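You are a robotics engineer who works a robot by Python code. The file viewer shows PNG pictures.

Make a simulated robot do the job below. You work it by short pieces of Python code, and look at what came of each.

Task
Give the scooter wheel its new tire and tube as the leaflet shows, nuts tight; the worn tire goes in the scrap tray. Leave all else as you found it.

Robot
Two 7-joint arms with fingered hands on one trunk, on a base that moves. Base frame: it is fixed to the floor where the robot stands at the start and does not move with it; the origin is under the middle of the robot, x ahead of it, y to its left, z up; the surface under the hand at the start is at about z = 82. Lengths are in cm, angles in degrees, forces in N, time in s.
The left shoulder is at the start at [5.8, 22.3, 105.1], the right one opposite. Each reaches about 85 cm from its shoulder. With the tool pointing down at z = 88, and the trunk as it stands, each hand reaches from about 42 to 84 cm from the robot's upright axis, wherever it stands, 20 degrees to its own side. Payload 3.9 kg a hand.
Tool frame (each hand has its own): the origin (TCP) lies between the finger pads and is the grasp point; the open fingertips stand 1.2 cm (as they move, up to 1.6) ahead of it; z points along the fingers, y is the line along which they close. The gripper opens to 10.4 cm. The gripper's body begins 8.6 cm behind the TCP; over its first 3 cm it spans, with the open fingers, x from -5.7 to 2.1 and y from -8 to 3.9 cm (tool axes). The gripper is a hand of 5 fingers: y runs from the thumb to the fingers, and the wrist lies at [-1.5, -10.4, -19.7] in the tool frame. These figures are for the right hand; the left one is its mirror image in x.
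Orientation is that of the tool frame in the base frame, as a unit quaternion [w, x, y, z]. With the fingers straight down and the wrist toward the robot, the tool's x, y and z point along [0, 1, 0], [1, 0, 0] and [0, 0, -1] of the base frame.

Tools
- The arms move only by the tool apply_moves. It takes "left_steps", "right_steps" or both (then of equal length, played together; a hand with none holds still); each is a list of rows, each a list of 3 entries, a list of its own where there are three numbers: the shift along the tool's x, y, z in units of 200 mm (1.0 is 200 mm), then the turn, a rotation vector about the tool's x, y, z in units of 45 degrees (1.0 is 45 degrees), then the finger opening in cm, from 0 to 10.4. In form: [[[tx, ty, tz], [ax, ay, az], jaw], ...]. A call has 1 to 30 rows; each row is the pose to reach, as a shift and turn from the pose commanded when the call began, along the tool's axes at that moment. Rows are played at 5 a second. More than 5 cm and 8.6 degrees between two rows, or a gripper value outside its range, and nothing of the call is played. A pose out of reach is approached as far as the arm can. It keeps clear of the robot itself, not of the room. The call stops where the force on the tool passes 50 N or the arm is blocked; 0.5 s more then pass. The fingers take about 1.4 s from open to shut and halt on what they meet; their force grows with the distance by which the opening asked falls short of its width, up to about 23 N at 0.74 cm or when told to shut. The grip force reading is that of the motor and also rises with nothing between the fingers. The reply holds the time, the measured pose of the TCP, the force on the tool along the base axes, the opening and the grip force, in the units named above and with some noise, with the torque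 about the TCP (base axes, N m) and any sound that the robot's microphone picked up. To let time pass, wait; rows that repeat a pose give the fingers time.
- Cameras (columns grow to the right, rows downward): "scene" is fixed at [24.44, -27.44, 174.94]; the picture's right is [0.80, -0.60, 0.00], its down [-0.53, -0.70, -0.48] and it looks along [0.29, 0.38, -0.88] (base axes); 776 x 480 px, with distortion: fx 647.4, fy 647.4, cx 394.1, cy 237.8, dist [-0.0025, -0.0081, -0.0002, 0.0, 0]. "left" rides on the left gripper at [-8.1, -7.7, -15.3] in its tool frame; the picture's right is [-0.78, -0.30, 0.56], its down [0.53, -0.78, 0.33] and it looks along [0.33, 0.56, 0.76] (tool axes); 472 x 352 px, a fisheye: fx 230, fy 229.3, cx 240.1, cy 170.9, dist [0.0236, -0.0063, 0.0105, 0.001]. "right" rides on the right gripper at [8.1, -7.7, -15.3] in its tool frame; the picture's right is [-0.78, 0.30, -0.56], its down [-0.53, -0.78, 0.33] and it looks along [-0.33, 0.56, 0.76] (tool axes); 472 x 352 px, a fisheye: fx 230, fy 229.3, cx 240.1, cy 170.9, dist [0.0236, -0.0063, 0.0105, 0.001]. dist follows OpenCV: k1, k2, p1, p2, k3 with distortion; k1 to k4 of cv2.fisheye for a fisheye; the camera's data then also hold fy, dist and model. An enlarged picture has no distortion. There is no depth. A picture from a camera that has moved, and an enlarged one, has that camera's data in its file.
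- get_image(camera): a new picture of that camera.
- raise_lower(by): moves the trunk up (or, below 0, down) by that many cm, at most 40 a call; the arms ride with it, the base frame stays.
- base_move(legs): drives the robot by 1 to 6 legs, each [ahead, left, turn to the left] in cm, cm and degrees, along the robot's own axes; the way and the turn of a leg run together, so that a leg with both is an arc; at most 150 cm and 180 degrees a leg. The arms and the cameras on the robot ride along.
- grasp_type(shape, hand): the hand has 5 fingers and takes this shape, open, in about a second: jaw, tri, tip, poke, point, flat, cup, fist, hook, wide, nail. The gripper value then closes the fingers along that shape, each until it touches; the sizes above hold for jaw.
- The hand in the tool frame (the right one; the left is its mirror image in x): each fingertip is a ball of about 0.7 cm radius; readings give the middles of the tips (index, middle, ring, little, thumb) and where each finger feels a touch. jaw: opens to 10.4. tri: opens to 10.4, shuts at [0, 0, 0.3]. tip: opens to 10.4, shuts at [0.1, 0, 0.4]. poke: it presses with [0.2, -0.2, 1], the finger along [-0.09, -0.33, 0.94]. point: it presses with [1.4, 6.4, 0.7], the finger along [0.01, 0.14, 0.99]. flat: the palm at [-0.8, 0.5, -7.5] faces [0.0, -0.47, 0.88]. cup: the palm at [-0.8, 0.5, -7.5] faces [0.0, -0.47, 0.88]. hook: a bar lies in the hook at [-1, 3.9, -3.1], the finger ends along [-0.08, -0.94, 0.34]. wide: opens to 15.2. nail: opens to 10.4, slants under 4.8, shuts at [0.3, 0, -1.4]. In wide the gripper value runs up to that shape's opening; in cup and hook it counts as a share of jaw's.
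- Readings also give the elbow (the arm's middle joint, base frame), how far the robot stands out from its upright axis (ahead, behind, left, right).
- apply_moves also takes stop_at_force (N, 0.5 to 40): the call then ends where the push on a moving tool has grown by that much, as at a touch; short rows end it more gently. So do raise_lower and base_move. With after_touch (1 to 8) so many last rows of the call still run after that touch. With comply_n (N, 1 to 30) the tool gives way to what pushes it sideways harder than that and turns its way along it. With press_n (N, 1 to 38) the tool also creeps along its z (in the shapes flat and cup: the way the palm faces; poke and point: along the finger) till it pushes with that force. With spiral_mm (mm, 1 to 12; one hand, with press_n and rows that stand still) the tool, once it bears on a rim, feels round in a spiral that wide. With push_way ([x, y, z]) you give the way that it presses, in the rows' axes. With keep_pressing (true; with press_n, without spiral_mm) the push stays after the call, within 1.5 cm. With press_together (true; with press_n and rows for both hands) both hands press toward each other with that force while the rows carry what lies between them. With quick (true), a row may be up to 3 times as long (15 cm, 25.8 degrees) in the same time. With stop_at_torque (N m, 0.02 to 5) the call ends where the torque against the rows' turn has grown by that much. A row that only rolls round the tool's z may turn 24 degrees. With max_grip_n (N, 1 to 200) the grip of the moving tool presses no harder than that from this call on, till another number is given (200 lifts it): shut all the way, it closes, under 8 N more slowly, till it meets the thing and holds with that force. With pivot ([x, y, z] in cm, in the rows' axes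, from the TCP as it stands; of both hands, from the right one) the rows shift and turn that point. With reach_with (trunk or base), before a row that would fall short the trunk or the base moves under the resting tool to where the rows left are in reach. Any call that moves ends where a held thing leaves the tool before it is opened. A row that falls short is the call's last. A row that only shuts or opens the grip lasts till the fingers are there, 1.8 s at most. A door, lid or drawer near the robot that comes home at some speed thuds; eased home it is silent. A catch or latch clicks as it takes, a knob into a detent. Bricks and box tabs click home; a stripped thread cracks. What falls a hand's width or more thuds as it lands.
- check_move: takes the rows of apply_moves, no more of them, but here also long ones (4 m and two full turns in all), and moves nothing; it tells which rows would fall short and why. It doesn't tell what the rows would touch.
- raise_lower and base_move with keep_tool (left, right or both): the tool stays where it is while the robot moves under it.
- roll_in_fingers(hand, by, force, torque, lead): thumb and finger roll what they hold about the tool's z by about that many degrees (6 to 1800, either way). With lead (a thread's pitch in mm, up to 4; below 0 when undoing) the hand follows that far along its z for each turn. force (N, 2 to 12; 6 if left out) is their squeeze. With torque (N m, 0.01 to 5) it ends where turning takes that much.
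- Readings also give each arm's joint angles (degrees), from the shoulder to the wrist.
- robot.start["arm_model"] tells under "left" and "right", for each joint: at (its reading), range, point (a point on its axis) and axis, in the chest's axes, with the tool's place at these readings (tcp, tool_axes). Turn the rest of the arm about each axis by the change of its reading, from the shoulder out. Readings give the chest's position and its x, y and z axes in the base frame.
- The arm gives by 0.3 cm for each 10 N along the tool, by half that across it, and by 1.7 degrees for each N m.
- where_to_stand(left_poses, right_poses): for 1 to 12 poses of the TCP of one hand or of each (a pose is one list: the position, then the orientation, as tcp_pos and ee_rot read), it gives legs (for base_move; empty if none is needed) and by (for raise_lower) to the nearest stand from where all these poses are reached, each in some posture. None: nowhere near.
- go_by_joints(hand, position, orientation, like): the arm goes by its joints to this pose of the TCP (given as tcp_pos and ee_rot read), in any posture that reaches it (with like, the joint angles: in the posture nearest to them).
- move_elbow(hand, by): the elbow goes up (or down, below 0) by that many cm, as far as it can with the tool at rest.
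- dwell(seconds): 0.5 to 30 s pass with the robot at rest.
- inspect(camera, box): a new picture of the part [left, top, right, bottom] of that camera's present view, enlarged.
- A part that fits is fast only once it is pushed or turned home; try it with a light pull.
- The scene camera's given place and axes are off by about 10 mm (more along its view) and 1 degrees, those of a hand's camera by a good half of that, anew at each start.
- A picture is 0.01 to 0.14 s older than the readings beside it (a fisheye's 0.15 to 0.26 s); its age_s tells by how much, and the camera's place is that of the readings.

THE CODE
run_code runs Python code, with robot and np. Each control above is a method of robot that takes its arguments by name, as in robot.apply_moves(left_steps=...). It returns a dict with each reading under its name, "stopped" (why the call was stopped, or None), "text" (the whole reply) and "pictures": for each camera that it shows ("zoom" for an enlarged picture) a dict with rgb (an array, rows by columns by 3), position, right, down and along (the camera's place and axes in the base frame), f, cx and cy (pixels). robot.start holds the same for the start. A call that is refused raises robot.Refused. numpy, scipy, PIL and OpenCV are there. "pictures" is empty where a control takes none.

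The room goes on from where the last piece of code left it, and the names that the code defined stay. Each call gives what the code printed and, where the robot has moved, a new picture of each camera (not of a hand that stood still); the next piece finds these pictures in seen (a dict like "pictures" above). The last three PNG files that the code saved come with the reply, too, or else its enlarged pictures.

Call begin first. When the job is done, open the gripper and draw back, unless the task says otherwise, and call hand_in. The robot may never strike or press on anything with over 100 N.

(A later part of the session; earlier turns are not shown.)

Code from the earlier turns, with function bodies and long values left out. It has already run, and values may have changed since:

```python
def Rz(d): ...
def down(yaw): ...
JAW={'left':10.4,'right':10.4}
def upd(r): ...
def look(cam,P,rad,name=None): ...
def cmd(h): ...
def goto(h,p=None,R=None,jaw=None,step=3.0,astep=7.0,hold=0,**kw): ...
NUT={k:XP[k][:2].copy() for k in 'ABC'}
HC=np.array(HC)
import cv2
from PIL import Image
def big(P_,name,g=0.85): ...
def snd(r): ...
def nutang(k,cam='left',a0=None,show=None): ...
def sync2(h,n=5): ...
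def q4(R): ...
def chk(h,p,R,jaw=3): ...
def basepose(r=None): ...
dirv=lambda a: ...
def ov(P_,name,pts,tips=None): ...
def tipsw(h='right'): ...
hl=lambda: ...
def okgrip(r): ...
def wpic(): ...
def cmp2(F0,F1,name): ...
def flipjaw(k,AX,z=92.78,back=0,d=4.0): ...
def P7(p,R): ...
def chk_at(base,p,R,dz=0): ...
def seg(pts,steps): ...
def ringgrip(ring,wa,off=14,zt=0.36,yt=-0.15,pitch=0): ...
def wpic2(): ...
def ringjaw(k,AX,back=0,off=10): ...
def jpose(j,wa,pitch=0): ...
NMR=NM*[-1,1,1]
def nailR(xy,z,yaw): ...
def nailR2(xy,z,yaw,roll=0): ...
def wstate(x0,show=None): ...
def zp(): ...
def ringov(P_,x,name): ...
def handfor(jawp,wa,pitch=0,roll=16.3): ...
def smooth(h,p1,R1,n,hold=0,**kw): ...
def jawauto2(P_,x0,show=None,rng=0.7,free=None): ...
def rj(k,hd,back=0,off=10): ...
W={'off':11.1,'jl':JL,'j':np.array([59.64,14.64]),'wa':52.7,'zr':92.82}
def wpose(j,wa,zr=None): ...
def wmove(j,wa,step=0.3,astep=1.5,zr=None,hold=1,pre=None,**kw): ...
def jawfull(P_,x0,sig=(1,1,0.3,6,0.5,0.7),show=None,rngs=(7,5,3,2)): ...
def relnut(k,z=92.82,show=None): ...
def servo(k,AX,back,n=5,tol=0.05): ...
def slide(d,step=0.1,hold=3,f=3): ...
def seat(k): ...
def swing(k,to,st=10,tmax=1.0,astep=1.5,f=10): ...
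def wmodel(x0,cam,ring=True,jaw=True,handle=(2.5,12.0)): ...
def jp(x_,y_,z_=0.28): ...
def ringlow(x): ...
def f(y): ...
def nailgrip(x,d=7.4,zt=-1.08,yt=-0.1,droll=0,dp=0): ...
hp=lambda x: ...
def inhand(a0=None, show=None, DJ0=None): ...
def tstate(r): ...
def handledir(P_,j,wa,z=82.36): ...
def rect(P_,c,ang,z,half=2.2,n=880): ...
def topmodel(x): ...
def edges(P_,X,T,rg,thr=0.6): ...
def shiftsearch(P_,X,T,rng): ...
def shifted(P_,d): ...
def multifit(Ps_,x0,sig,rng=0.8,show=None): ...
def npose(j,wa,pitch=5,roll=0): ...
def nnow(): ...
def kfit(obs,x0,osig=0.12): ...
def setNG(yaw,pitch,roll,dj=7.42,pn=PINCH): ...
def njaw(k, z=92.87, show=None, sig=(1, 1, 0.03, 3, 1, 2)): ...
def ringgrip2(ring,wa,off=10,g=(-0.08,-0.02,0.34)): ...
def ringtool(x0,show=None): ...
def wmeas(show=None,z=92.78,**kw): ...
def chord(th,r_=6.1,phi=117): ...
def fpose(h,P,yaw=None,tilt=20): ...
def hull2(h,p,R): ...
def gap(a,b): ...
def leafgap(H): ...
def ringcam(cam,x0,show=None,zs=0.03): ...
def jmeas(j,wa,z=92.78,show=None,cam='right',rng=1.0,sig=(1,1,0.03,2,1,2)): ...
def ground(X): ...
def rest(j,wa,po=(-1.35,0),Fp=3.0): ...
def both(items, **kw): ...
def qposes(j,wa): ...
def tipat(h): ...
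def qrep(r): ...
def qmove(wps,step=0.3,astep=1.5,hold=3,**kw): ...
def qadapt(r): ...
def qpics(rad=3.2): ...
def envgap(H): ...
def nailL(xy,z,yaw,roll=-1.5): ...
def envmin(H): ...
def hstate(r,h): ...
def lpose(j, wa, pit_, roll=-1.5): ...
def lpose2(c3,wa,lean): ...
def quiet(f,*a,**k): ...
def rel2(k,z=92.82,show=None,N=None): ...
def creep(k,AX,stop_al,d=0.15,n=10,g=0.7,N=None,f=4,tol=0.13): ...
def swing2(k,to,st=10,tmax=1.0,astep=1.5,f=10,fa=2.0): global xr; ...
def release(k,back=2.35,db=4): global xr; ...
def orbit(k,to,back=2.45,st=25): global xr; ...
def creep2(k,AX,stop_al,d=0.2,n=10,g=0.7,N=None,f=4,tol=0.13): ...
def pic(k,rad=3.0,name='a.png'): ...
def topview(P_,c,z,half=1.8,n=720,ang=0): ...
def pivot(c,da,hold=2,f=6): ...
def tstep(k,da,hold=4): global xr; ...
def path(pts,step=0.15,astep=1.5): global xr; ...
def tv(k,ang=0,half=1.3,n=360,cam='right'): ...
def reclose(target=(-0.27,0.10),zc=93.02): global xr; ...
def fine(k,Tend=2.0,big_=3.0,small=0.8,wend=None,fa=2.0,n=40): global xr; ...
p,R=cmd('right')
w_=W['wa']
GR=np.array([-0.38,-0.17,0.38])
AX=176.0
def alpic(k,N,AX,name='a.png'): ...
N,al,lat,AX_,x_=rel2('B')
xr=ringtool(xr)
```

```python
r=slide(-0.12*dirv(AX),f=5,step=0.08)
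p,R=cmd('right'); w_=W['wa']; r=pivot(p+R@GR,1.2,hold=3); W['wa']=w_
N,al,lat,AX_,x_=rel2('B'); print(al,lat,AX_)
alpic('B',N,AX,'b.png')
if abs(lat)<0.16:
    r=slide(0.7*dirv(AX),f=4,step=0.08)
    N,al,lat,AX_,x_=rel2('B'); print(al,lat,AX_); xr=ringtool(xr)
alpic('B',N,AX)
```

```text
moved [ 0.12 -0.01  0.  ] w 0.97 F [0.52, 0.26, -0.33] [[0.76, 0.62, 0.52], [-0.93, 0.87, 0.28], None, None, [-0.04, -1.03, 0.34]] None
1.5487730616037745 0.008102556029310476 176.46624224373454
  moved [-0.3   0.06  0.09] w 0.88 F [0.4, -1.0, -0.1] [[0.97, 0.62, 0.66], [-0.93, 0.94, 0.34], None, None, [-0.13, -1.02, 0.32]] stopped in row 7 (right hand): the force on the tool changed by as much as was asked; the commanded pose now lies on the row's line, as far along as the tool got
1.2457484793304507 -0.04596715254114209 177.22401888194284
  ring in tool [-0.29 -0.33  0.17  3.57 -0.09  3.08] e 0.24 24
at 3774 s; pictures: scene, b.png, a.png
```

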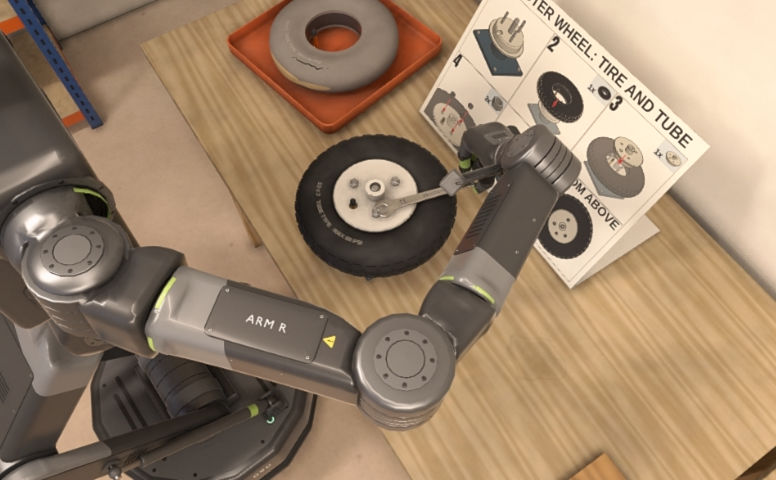

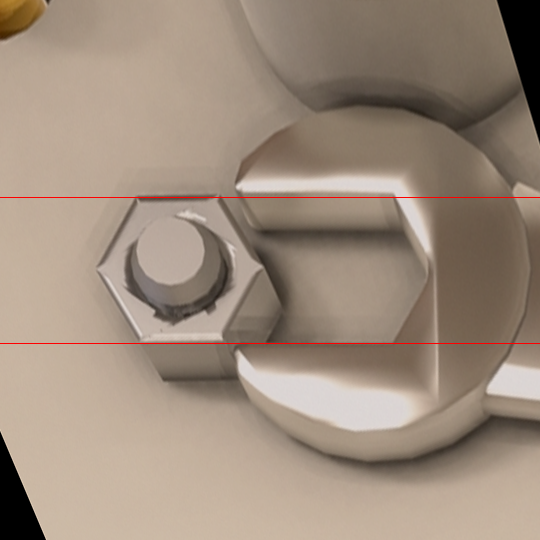

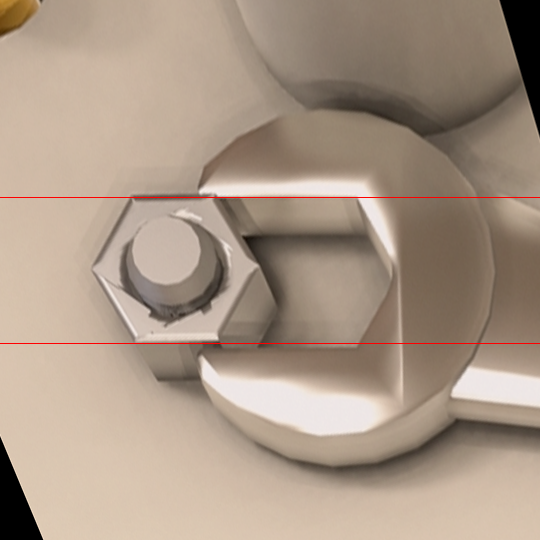

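```python
for i in range(3):
    r=slide(min(1.3,al+0.05)*dirv(AX),f=4,step=0.1)
    N,al,lat,AX_,x_=rel2('B'); print(al,lat,AX_); xr=ringtool(xr)
    if al<0.3 or xr[0]<-0.55: break
alpic('B',N,AX); xr=ringtool(xr,show='b.png')
```

```text
moved [-1.29  0.09  0.  ] w 1.07 F [1.98, -0.61, -0.56] [[0.64, 0.65, 0.56], [-0.77, 0.9, 0.25], None, None, [-0.04, -0.92, 0.31]] None
0.13260021225860538 -0.007959176218872792 175.28826865556772
  ring in tool [-0.27 -0.37  0.09  3.27 -0.61  3.77] e 0.37 24
  ring in tool [-0.28 -0.36  0.11  2.99 -0.72  3.33] e 0.24 21
at 3778 s; pictures: scene, right, a.png, b.png
```

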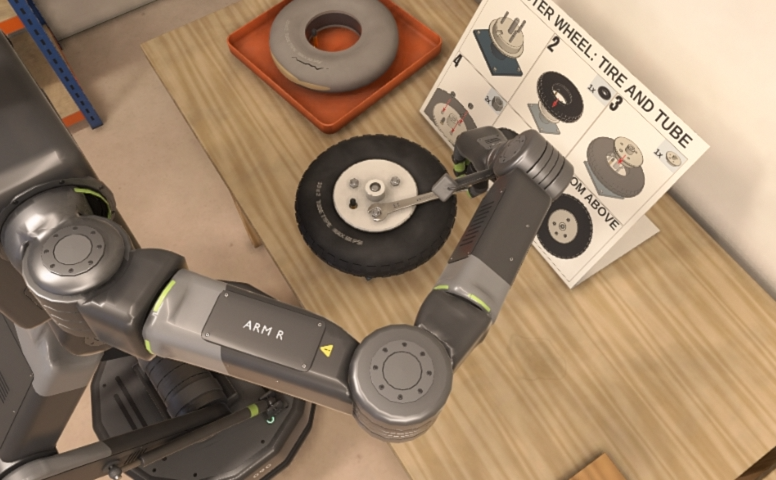

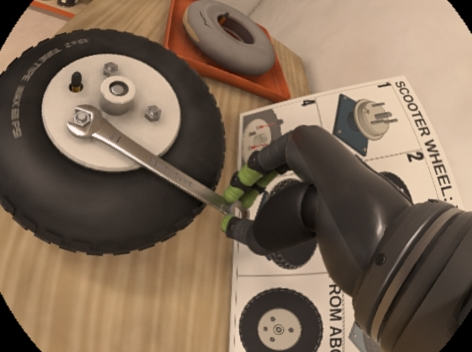

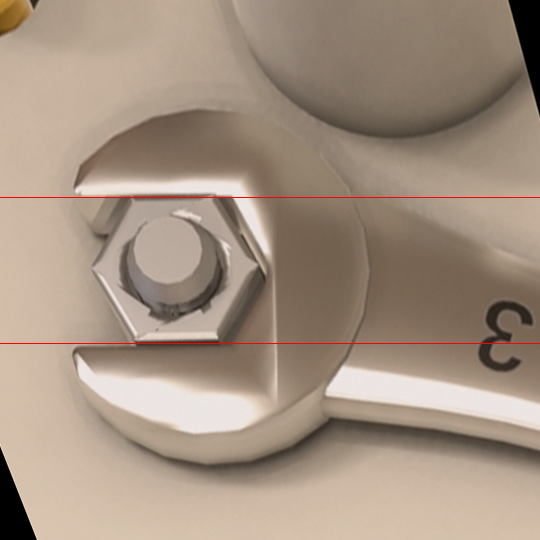

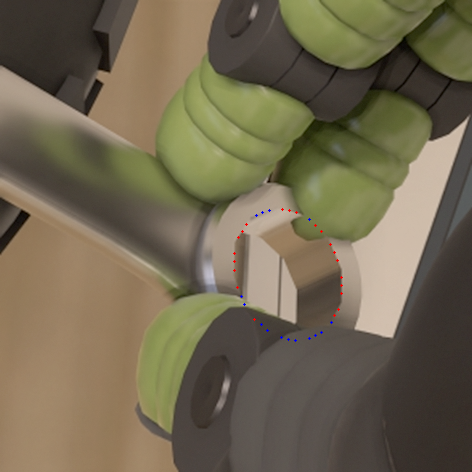

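```python
p,R=cmd('right'); print(p)
r=goto('right',jaw=2.9,hold=4); tstate(r); print(r['right_tcp_pos'],snd(r))
for i in range(2): xr=ringtool([-0.35,-0.2,0.3,2.8,0,4],show='b.png')
N,al,lat,AX_,x_=rel2('B'); print(al,lat,AX_); alpic('B',N,AX)
```

```text
[65.341  8.036 93.381]
w 2.81 gf 0.0 None [0.55, -0.36, 0.01] None
[65.47, 7.97, 93.36] []
  ring in tool [-0.47 -0.24  0.58  2.98  0.05  2.63] e 0.19 32
  ring in tool [-0.48 -0.24  0.58  2.99  0.06  2.67] e 0.19 32
0.1535387246438237 -0.02930093663293144 175.78898194149704
at 3780 s; pictures: scene, right, b.png, a.png
```

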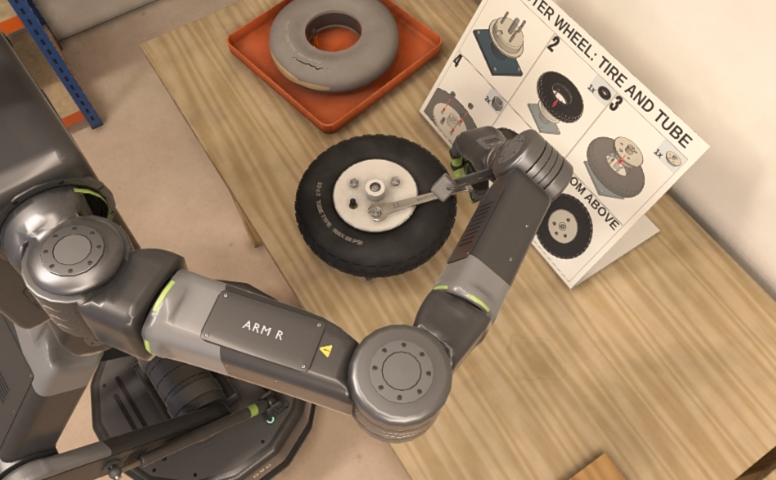

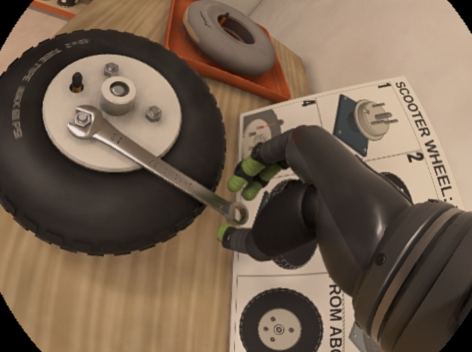

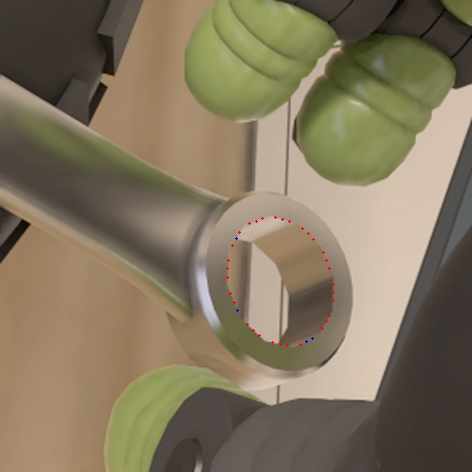

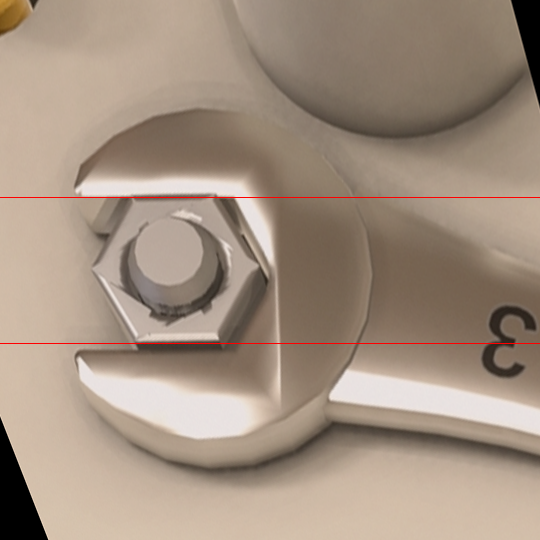

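```python
p,R=cmd('right'); R1=Rz(-5)@R; rg_=p+R@[-0.47,-0.24,0.58]; p1=rg_-R1@[-0.2,0.1,0.2]; p1[2]=93.0
r=goto('right',p1,R1,step=0.15,astep=1.5,hold=2); xr=np.array([-0.2,0.1,0.19,2.8,0,7.7])
r=reclose(target=(-0.2,0.02),zc=93.0); xr=ringtool(xr,show='b.png')
N,al,lat,AX_,x_=rel2('B'); print(al,lat,AX_); alpic('B',N,AX)
```

```text
ring -0.17 0.11 yaw 5.9
ring -0.28 0.01 yaw 6.1
w 1.43 gf 7.0 [[0.78, 0.69, 0.36], [-0.8, 0.95, 0.26], None, None, [0.17, -1.01, 0.19]] [0.56, 0.03, 0.07] None
w 1.3 gf 15.0 [[0.77, 0.68, 0.34], [-0.74, 1.0, 0.31], None, None, [0.1, -0.87, 0.31]] [0.47, -0.2, -0.08] None
  ring in tool [-0.19 -0.13  0.13  3.5  -0.24  5.24] e 0.09 33
multi [ 51.67  12.65  92.78  -0.73  -0.04 160.09] ['e 0.70 n 58']
   wa 159.7 off 5.35 jl 15.09 r 3.53
multi [ 51.68  12.65  92.78  -0.8   -0.01 159.99] ['e 0.73 n 57']
   wa 159.7 off 5.35 jl 15.08 r 3.53
  ring in tool [-0.18 -0.14  0.13  3.56 -0.22  5.15] e 0.16 33
0.14653999747833388 -0.01935521700761902 174.90771611025036
at 3785 s; pictures: scene, right, b.png, a.png
```

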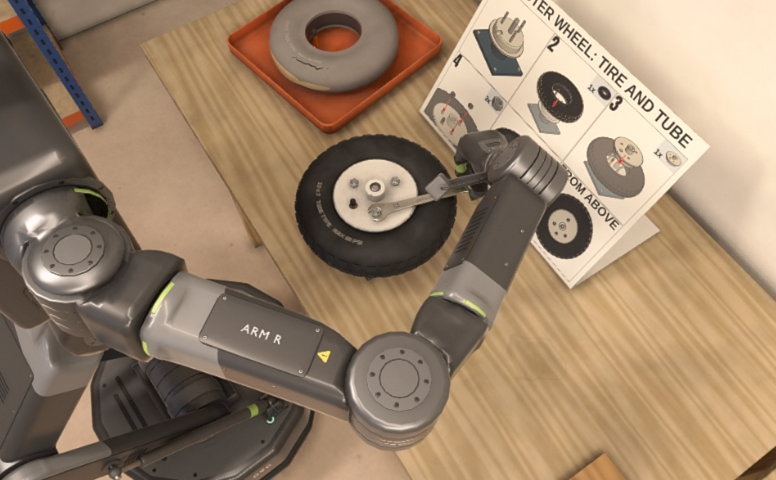

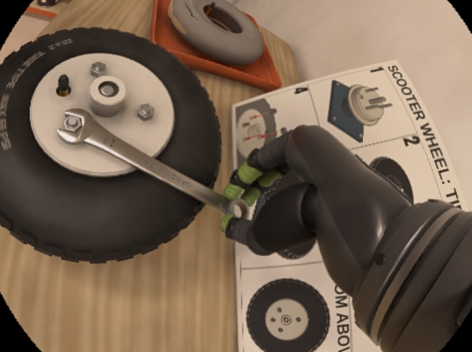

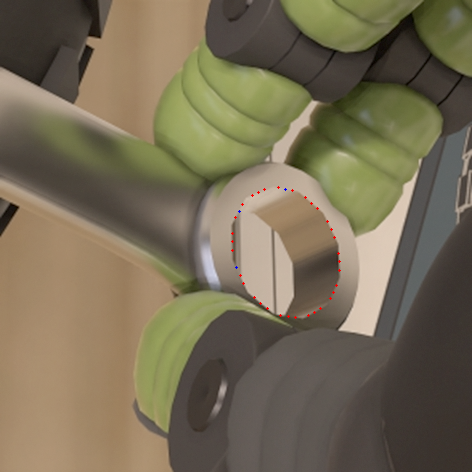

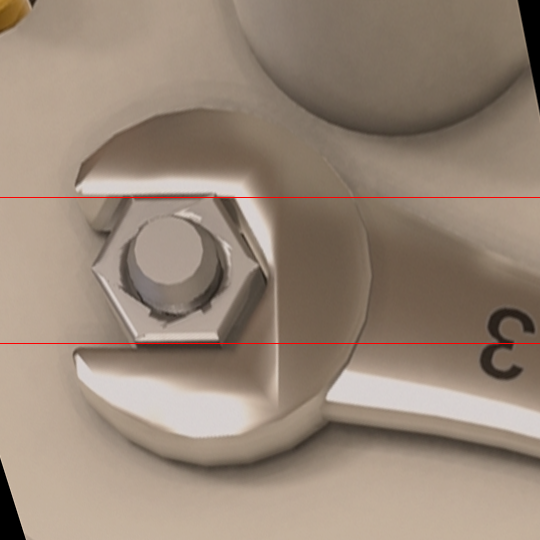

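```python
GR=np.array([-0.26,-0.06,0.28]); p,R=cmd('right'); W['zr']=round(float((p+R@GR)[2])+0.05,2); seat('B'); W['jl']-=0.06
r=fine('B',Tend=2.15,wend=95)
xr=ringtool(xr,show='b.png'); pic('B')
```

```text
{'off': np.float64(6.028026029217756), 'jl': np.float64(15.07323233505644), 'j': array([51.569, 12.624]), 'wa': np.float64(160.3889950393435), 'zr': 92.76}
wa 157.4 T 0.39 Fa 0.8 Fz -0.0 ring [-0.19 -0.07  0.13  6.55] 1.34 14.9 []
wa 154.4 T 0.42 Fa 0.9 Fz 0.3 ring [-0.18 -0.07  0.14  6.57] 1.31 15.7 []
wa 151.4 T 0.47 Fa 1.2 Fz -0.2 ring [-0.17 -0.08  0.11  7.23] 1.31 14.8 []
wa 148.4 T 0.44 Fa 2.2 Fz -0.3 ring [-0.14 -0.09  0.09  7.  ] 1.31 15.0 []
wa 145.4 T 0.42 Fa 2.3 Fz -0.2 ring [-0.18 -0.08  0.15  6.91] 1.21 14.9 []
wa 142.4 T 0.51 Fa 1.0 Fz 0.3 ring [-0.17 -0.1   0.14  7.04] 1.2 14.8 []
wa 139.4 T 0.57 Fa 2.6 Fz -0.3 ring [-0.2  -0.1   0.13  6.9 ] 1.2 15.2 []
wa 136.4 T 0.54 Fa 1.7 Fz -0.2 ring [-0.19 -0.09  0.15  7.04] 1.2 14.8 []
wa 133.4 T 0.57 Fa 1.6 Fz -0.0 ring [-0.18 -0.1   0.14  7.01] 1.2 15.3 []
wa 130.4 T 0.55 Fa 1.8 Fz 0.0 ring [-0.19 -0.09  0.15  7.18] 1.2 15.0 []
wa 127.4 T 0.58 Fa 1.5 Fz -0.3 ring [-0.18 -0.09  0.15  7.15] 1.2 15.3 []
wa 124.4 T 0.60 Fa 1.2 Fz -0.3 ring [-0.18 -0.09  0.15  7.17] 1.2 14.7 []
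wa 121.4 T 0.68 Fa 0.9 Fz -0.4 ring [-0.17 -0.09  0.15  6.91] 1.2 15.1 []
wa 118.4 T 0.63 Fa 1.8 Fz -0.4 ring [-0.17 -0.1   0.14  6.65] 1.2 15.0 []
wa 115.4 T 0.65 Fa 1.8 Fz -0.1 ring [-0.19 -0.09  0.14  6.78] 1.2 15.0 []
wa 112.4 T 1.05 Fa 2.4 Fz -0.6 ring [-0.18 -0.05  0.15  7.56] 1.19 15.0 []
wa 111.6 T 1.27 Fa 1.9 Fz -0.4 ring [-0.17  0.01  0.15  8.42] 1.19 14.6 []
wa 110.8 T 1.61 Fa 1.7 Fz -0.1 ring [-0.15  0.07  0.16  8.68] 1.22 14.4 []
wa 110.0 T 1.81 Fa 1.6 Fz -0.8 ring [-0.07  0.23  0.15  9.05] 1.26 14.9 []
wa 109.2 T 2.09 Fa 3.5 Fz -0.6 ring [-0.03  0.23  0.1   9.9 ] 1.34 15.2 []
wa 108.4 T 2.52 Fa 2.7 Fz -0.6 ring [-0.01  0.31  0.11 10.58] 1.34 15.0 []
  ring in tool [-0.01  0.31  0.12  3.81 -0.13 11.01] e 0.07 36
at 3815 s; pictures: scene, right, b.png, a.png
```

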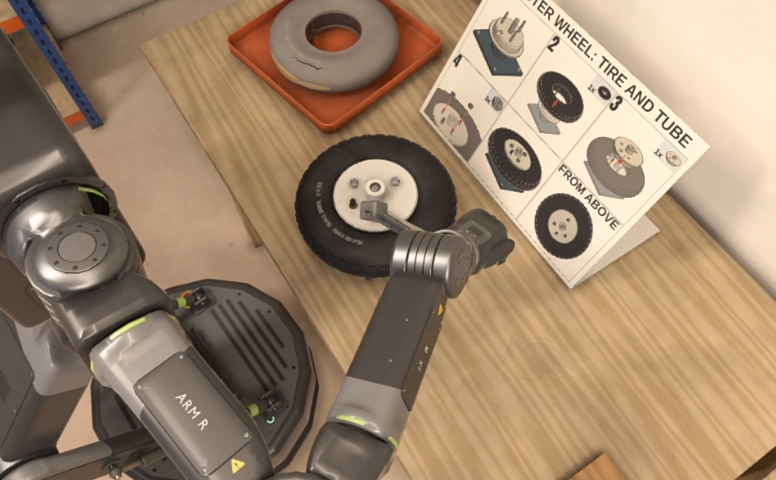

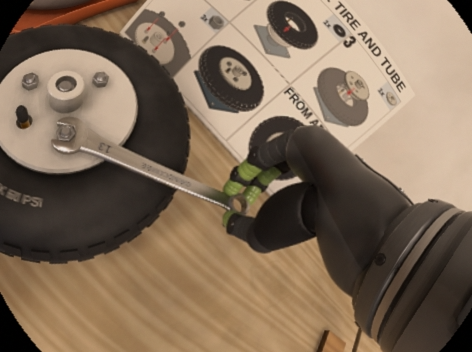

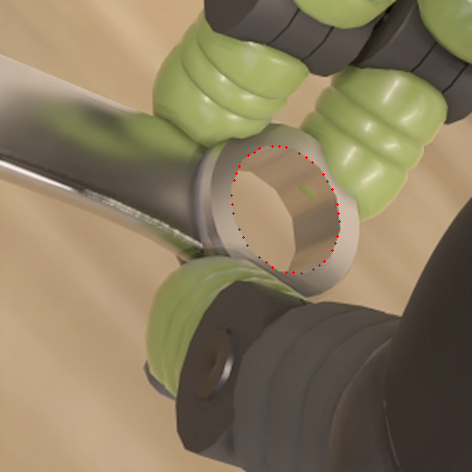

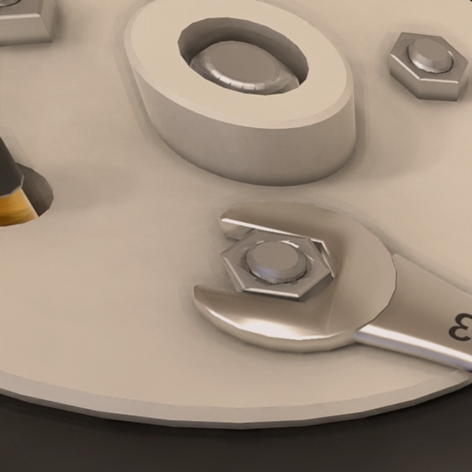

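```python
r=wmove(W['j'],W['wa']+6.0,astep=0.8,hold=4); print(np.array(r['right_mean force'])[:2]@dirv(W['wa']-90)*.151)
T,r=tstep('B',1.0)
an=release('B',back=2.4,db=3.0)
pic('B',4)
print(NMR, cmd('right')[0])
for j_,w_ in (([59.0,13.7],50),([58.6,13.3],45),([58.3,13.0],38)):
    c_=np.array(j_)-7.6*dirv(w_); print(j_,w_,'ringgrip',chk('right',*wpose(j_,w_)),'nail',chk('right',*nailR2(c_,93.2,w_+90,-1.5)),np.linalg.norm(c_-HC[:2]).round(2))
```

```text
w 1.19 gf 14.9 F [3.3, -1.21, -0.22] [[0.73, 0.74, 0.47], [-0.64, 1.01, 0.3], None, None, [0.13, -0.95, 0.32]] J [75.0, -45.1, 17.9] []
0.37838684818806956
wa 115.4 true 115.4 T 0.06 (Ft*L 0.15) Fa 2.3 ring [-0.14 -0.15  0.18  6.81] 1.19 []
  w 1.13 gf 15.3 F [1.76, -2.3, -0.15] [[0.85, 0.54, 0.4], [-0.71, 1.06, 0.32], None, None, [0.02, -0.93, 0.28]] J [80.2, -45.1, 10.4] []
  moved [ 1.65 -1.74  0.  ] w 1.18 F [-0.18, -0.6, -0.14] [[0.53, 0.61, 0.4], [-0.77, 1.03, 0.39], None, None, [-0.08, -1.01, 0.31]] None
  ring in tool [-0.25 -0.21  0.17  1.31 -0.29  7.94] e 0.03 35
nut B angle 13.3 shift [-0.07  0.03] e 0.26 32 score 89
al 2.44 lat -0.73 AX 134.8 {'off': np.float64(8.663481261286364), 'jl': np.float64(14.780939853851931), 'j': array([52.703, 10.403]), 'wa': np.float64(121.02445027141215), 'zr': 92.76}
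[ 0.27  0.   -1.43] [60.266 -2.009 93.046]
[59.0, 13.7] 50 ringgrip OK nail OK 7.75
[58.6, 13.3] 45 ringgrip OK nail OK 7.69
[58.3, 13.0] 38 ringgrip OK nail OK 7.4
at 3825 s; pictures: scene, right, a.png
```

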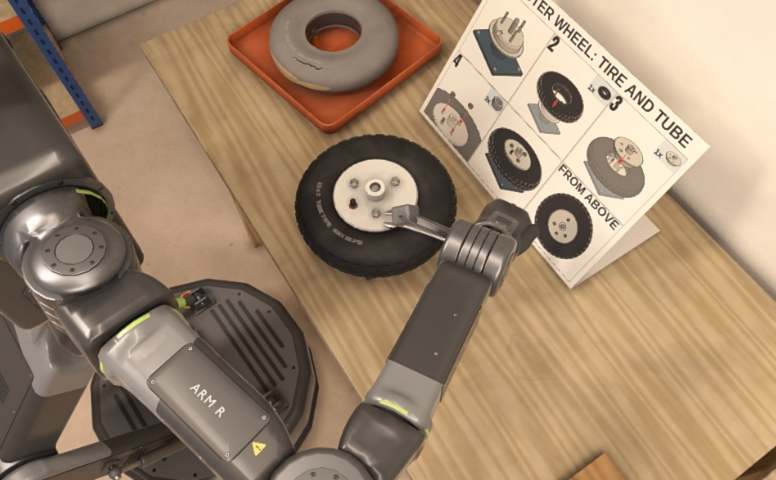

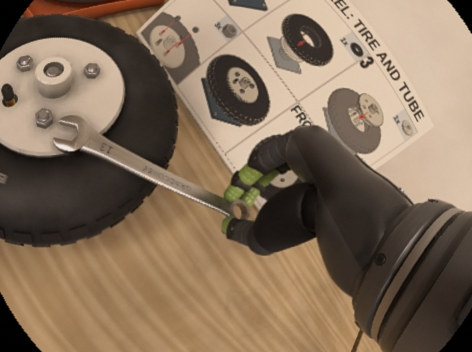

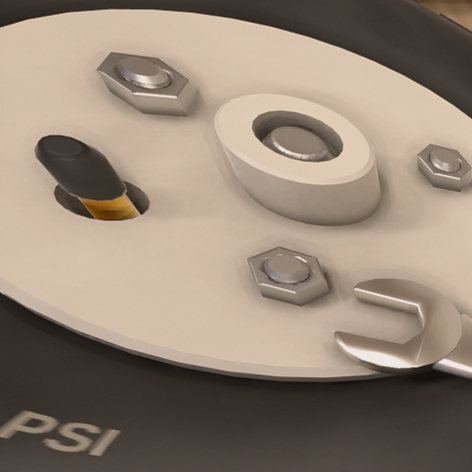

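```python
W['zr']=92.82
r=path([([54.6,11.0],100),([56.0,11.5],72),([57.3,12.2],50),([58.5,13.0],42)])
pic('A',5)
```

```text
wa 96.6 j [55.45 11.19] r 4.79 com 12.2 roll -4.1 off 5.3 jl 14.85 ring [-0.21 -0.18  0.2   2.13  6.68] w 1.16 None
wa 73.1 j [55.77 11.71] r 4.45 com 11.1 roll -2.5 off 6.4 jl 14.98 ring [-0.16 -0.18  0.17  2.59  6.48] w 1.21 None
wa 52.0 j [56.97 12.64] r 4.49 com 9.0 roll -0.2 off 8.4 jl 15.11 ring [-0.08 -0.13  0.14  3.02  9.4 ] w 1.25 None
wa 42.8 j [58.33 13.14] r 5.33 com 7.6 roll -0.2 off 9.2 jl 15.08 ring [-0.09 -0.13  0.15  3.26  9.27] w 1.29 None
at 3840 s; pictures: scene, right, a.png
```

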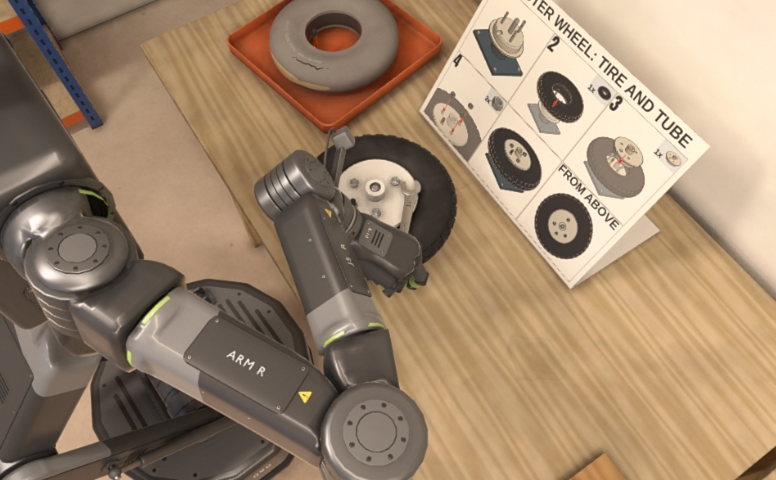

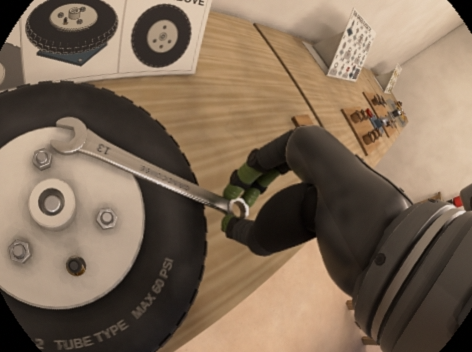

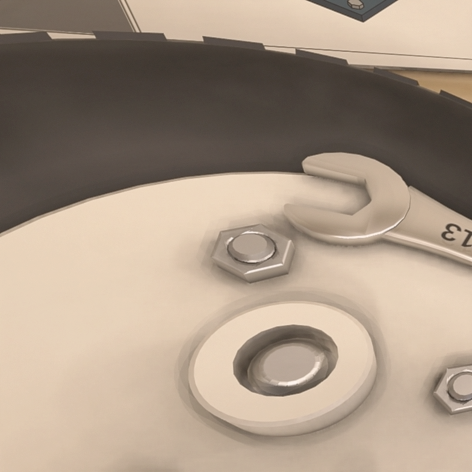

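```python
p,R=cmd('right'); r=goto('right',[p[0],p[1],93.02],R,step=0.1,hold=1)
r=goto('right',jaw=3.2,hold=4); tstate(r); print(snd(r))
xr=ringtool([-0.1,-0.1,0.2,2.8,0,9]); x_=wmeas()
p,R=cmd('right'); r=goto('right',p+[0,0,2],R,step=0.5); r=goto('right',p+[0,0,11],R,step=2,hold=1)
for k in 'ABC': nutang(k,'right')
Image.fromarray(np.hstack([tv('A'),tv('B'),tv('C')])).save('a.png')
```

```text
w 3.21 gf 0.0 None [-0.09, 0.21, -0.05] None
[]
  ring in tool [-0.1  -0.19  0.15  3.51 -0.32  8.79] e 0.07 35
multi [58.57 12.97 92.79 -1.02 -0.36 43.33] ['e 0.46 n 55']
   wa 41.7 off 8.15 jl 15.14 r 5.61
nut A angle 30.3 shift [-0.16  0.06] e 0.49 28 score 88
nut B angle 12.4 shift [-0.12  0.07] e 0.95 34 score 90
nut C angle 48.6 shift [-0.11 -0.09] e 0.71 30 score 90
at 3846 s; pictures: scene, right, a.png
```

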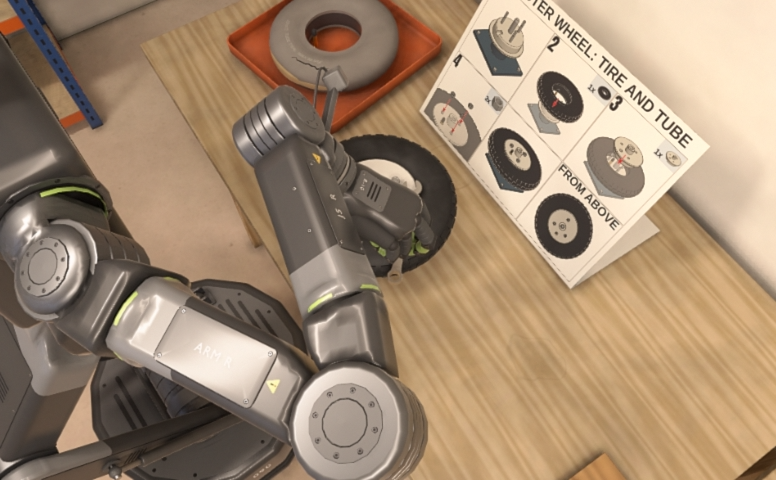

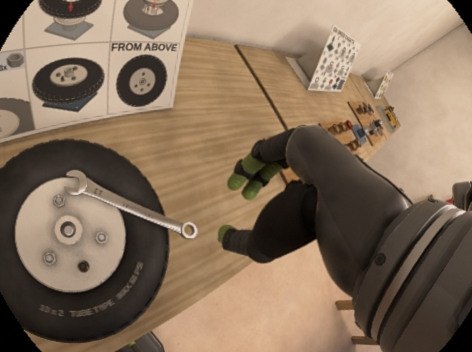

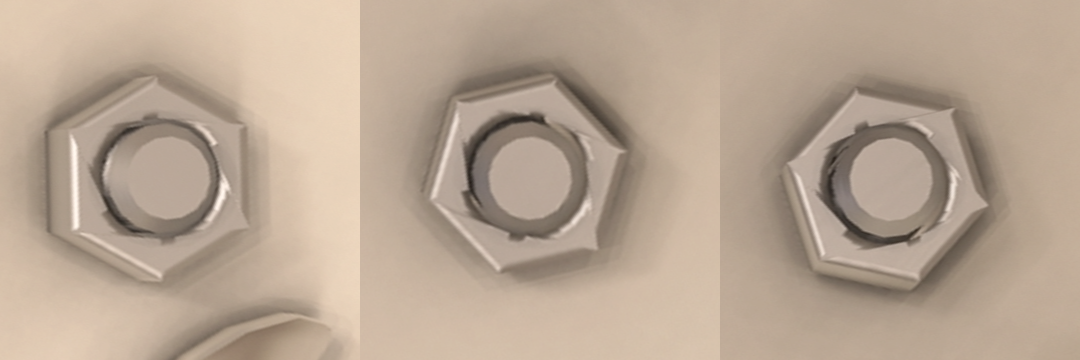

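```python
r=goto('right',[55,0,105],down(70),step=2.5,astep=7,hold=1); print(r['stopped'],r['right_joint angles'])
b_=basepose(); print(b_)
WR=np.array([58.5,13.0]); WA=42.5
pick=nailR2(WR-7.65*dirv(WA),93.2,WA+90,-1.5)
HP=np.array([38.97,-34.40])+7.4*dirv(-4.4); place=nailR2(HP,85.0,85.6,-1.5); print(pick[0],place[0])
for base in ((8,-4,0.5),(10,0,0.5),(10,6,0.5),(8,-10,0.5)):
    print(base,[chk_at(base,*q) for q in (pick,(pick[0]+[0,0,5],pick[1]),place,(place[0]+[0,0,10],place[1]))])
```

```text
None [107.4, 79.0, -92.3, 98.7, 122.7, -77.2, -50.2]
[13.75 35.19  0.5 ]
[53.034  8.042 91.77 ] [ 46.62  -34.951  83.57 ]
(8, -4, 0.5) ['OK', 'OK', 'OK', 'OK']
(10, 0, 0.5) ['OK', 'OK', 'OK', 'OK']
(10, 6, 0.5) ['OK', 'OK', 'OK', 'OK']
(8, -10, 0.5) ['OK', 'OK', 'OK', 'OK']
at 3851 s; pictures: scene, right
```

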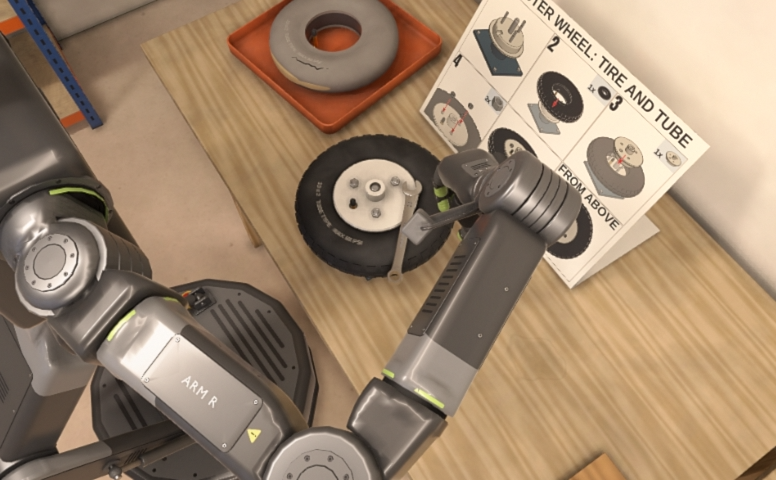

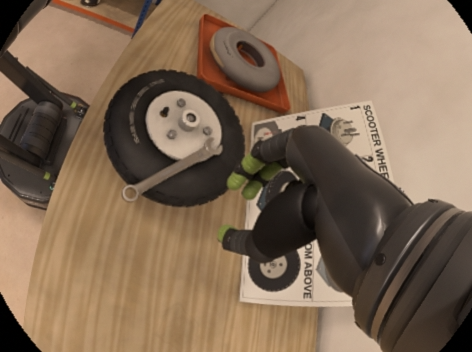

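```python
r=upd(robot.base_move(legs=[[-6,0,0],[0,-37,0]])); print(r['stopped'],r['robot x, y, heading'],snd(r)); sync2('left'); sync2('right'); b_=basepose()
print(cmd('right')[0],cmd('left')[0],r['right_elbow'])
r=upd(robot.grasp_type(shape='nail',hand='right')); JAW['right']=10.4; sync2('right')
r=goto('right',jaw=2.1,hold=3); print(r['right_fingertips'])
```

```text
None [8.07, -2.38, 0.3] []
[ 49.025 -37.514 104.867] [ 39.044  26.389 108.301] [18.71, -56.26, 118.46]
[[0.33, 1.86, -1.44], [-0.87, -0.4, -4.71], [-2.49, -0.63, -5.59], [-3.61, -0.78, -6.22], [0.19, -1.77, -1.53]]
at 3858 s; pictures: scene, right, left
```

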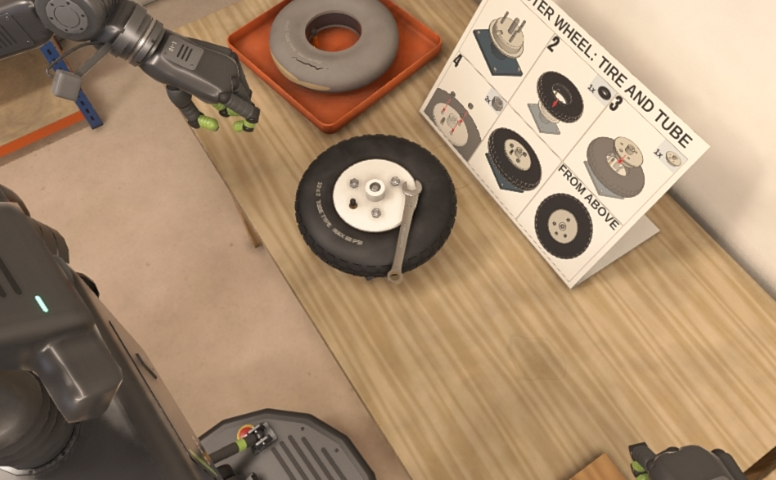

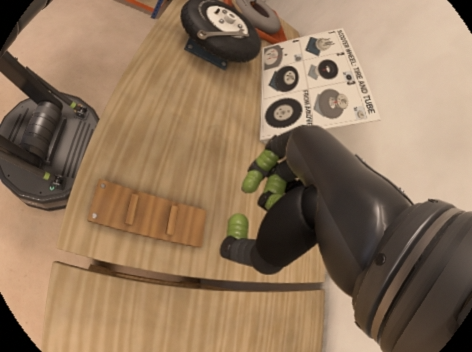

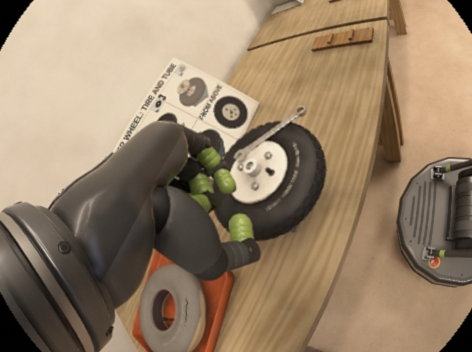

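```python
r=goto('right',place[0]+[0,0,10],place[1],step=2.5,hold=2); print(r['stopped'],r['right_joint angles'])
P_=look('right',[45.5,-34.5,84],10)
bars=[[43.24,-34.23],[50.24,-34.78]]; pts=[]
for b in bars:
    for a in (-.5,.5):
        for c in (-2,-1,0,1,2): pts.append([*(np.array(b)+a*dirv(-4.4)+c*dirv(85.6)),84.25])
pts+= [[38.97,-34.40,84.6],[*(np.array([38.97,-34.40])+15.05*dirv(-4.4)),84.6]]
ov(P_,'a.png',pts)
```

```text
None [92.7, 78.4, -96.1, 102.0, 124.7, -68.3, -70.7]
at 3860 s; pictures: scene, right, a.png
```

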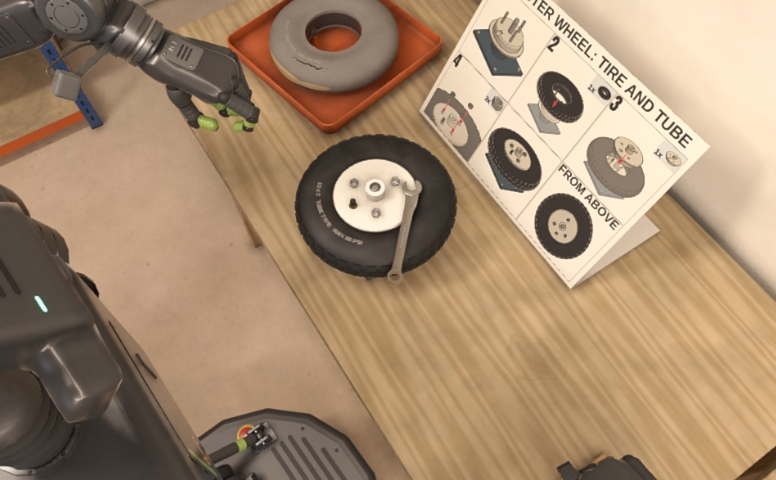

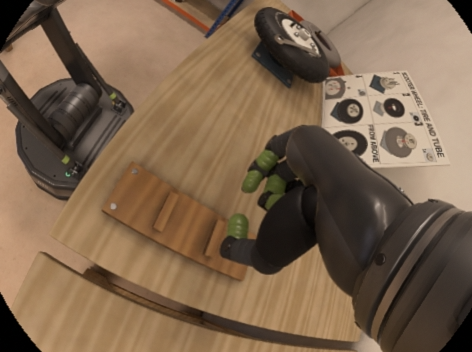

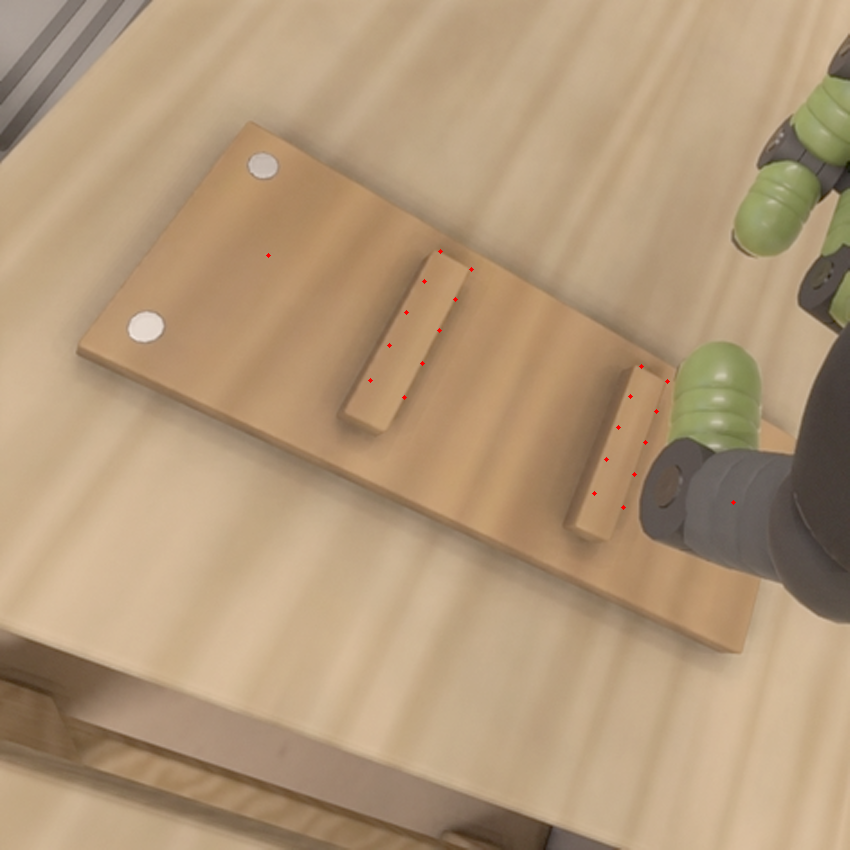

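```python
p,R=cmd('right'); r=goto('right',[p[0],p[1],99],R,step=2.5)
r=goto('right',pick[0]+[0,0,6],pick[1],step=3,hold=2); print(r['stopped'],r['right_joint angles'],r['right_elbow'])
rg0=WR-15.05*dirv(WA)
x1=ringcam('right',[*rg0,92.74,0,0,WA],show='b.png')
x2=jmeas(WR,WA,cam='left',show='a.png')
```

```text
None [94.1, 1.7, -91.2, 58.0, 129.7, -81.4, -79.0] [43.13, -23.06, 117.4]
ring right [47.52  2.47 92.71 -1.62 -0.44 42.45] e 0.23 36
multi [58.44 13.18 92.78 -0.6  -0.04 42.02] ['e 0.49 n 63']
   r 5.41
at 3866 s; pictures: scene, right, b.png, a.png
```

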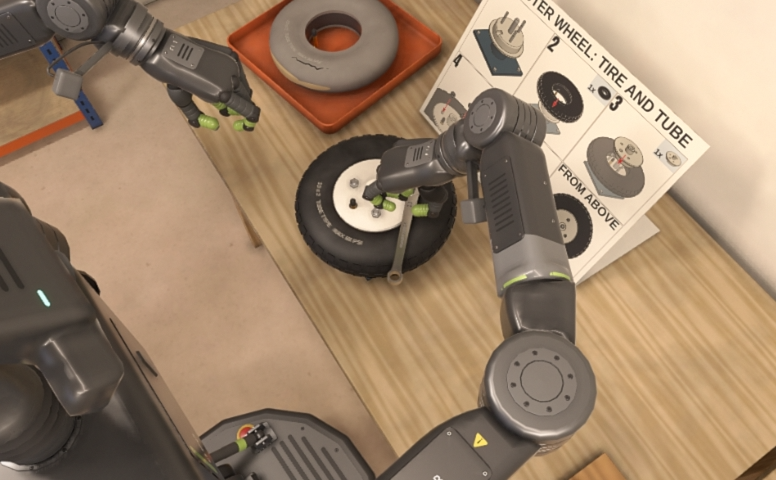

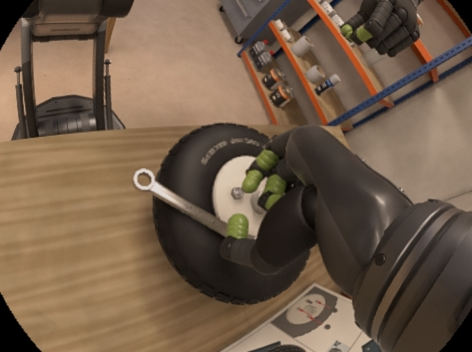

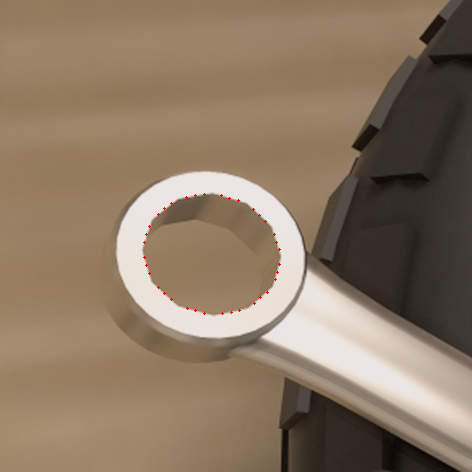

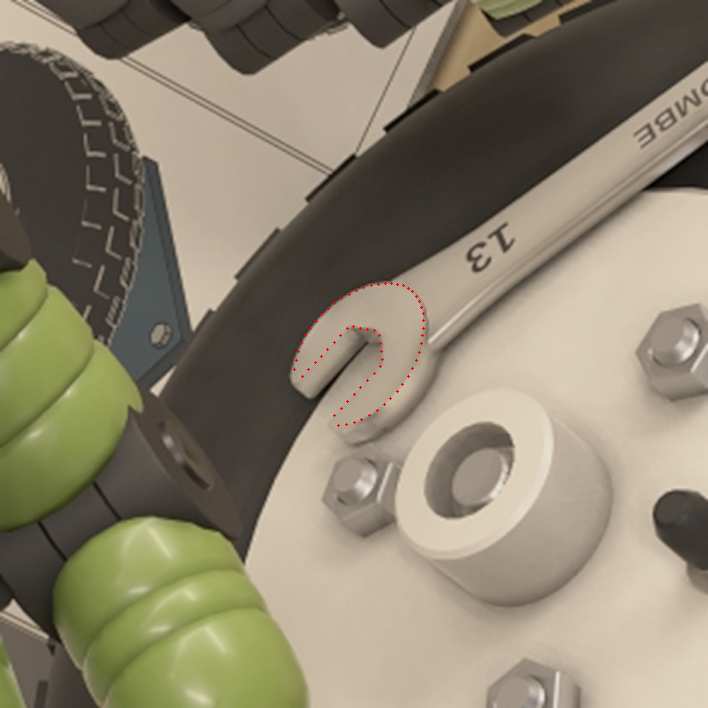

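```python
WA=42.5
pk=nailR2(x1[:2]+7.45*dirv(WA),93.2,WA+90,-1.5)
r=goto('right',pk[0]+[0,0,1.6],pk[1],step=1,hold=2)
x1=ringcam('right',[*x1[:2],92.74,0,0,WA])
pk=nailR2(x1[:2]+7.45*dirv(WA),93.2,WA+90,-1.5)
r=goto('right',pk[0]+[0,0,1.6],pk[1],step=0.5,hold=1)
r=goto('right',pk[0]+[0,0,0.25],pk[1],step=0.25,hold=3,stop_at_force=4); tstate(r); print(r['right_tcp_pos'])
x1=ringcam('right',[*x1[:2],92.74,0,0,WA])
c_=x1[:2]+7.45*dirv(WA); P_=look('right',[*c_,92.9],4.5)
p,R=cmd('right'); tips=[p+R@np.array(r['right_fingertips'][i]) for i in (0,4)]
ov(P_,'a.png',[[*(x1[:2]+d*dirv(WA)),92.95] for d in np.arange(2,12,0.5)],tips); print(np.round(tips,2),c_)
big(look('left',[*c_,92.9],5),'b.png')
```

```text
ring right [47.51  2.6  92.71 -0.87 -0.45 42.43] e 0.23 36
w 2.11 gf 0.1 None [0.34, -0.06, 0.1] None
[53.31, 7.84, 91.97]
ring right [47.52  2.68 92.74 -0.15 -0.52 42.44] e 0.02 36
[[51.7   8.96 93.51]
 [54.26  6.38 93.5 ]] [53.009  7.718]
at 3870 s; pictures: scene, right, a.png, b.png
```

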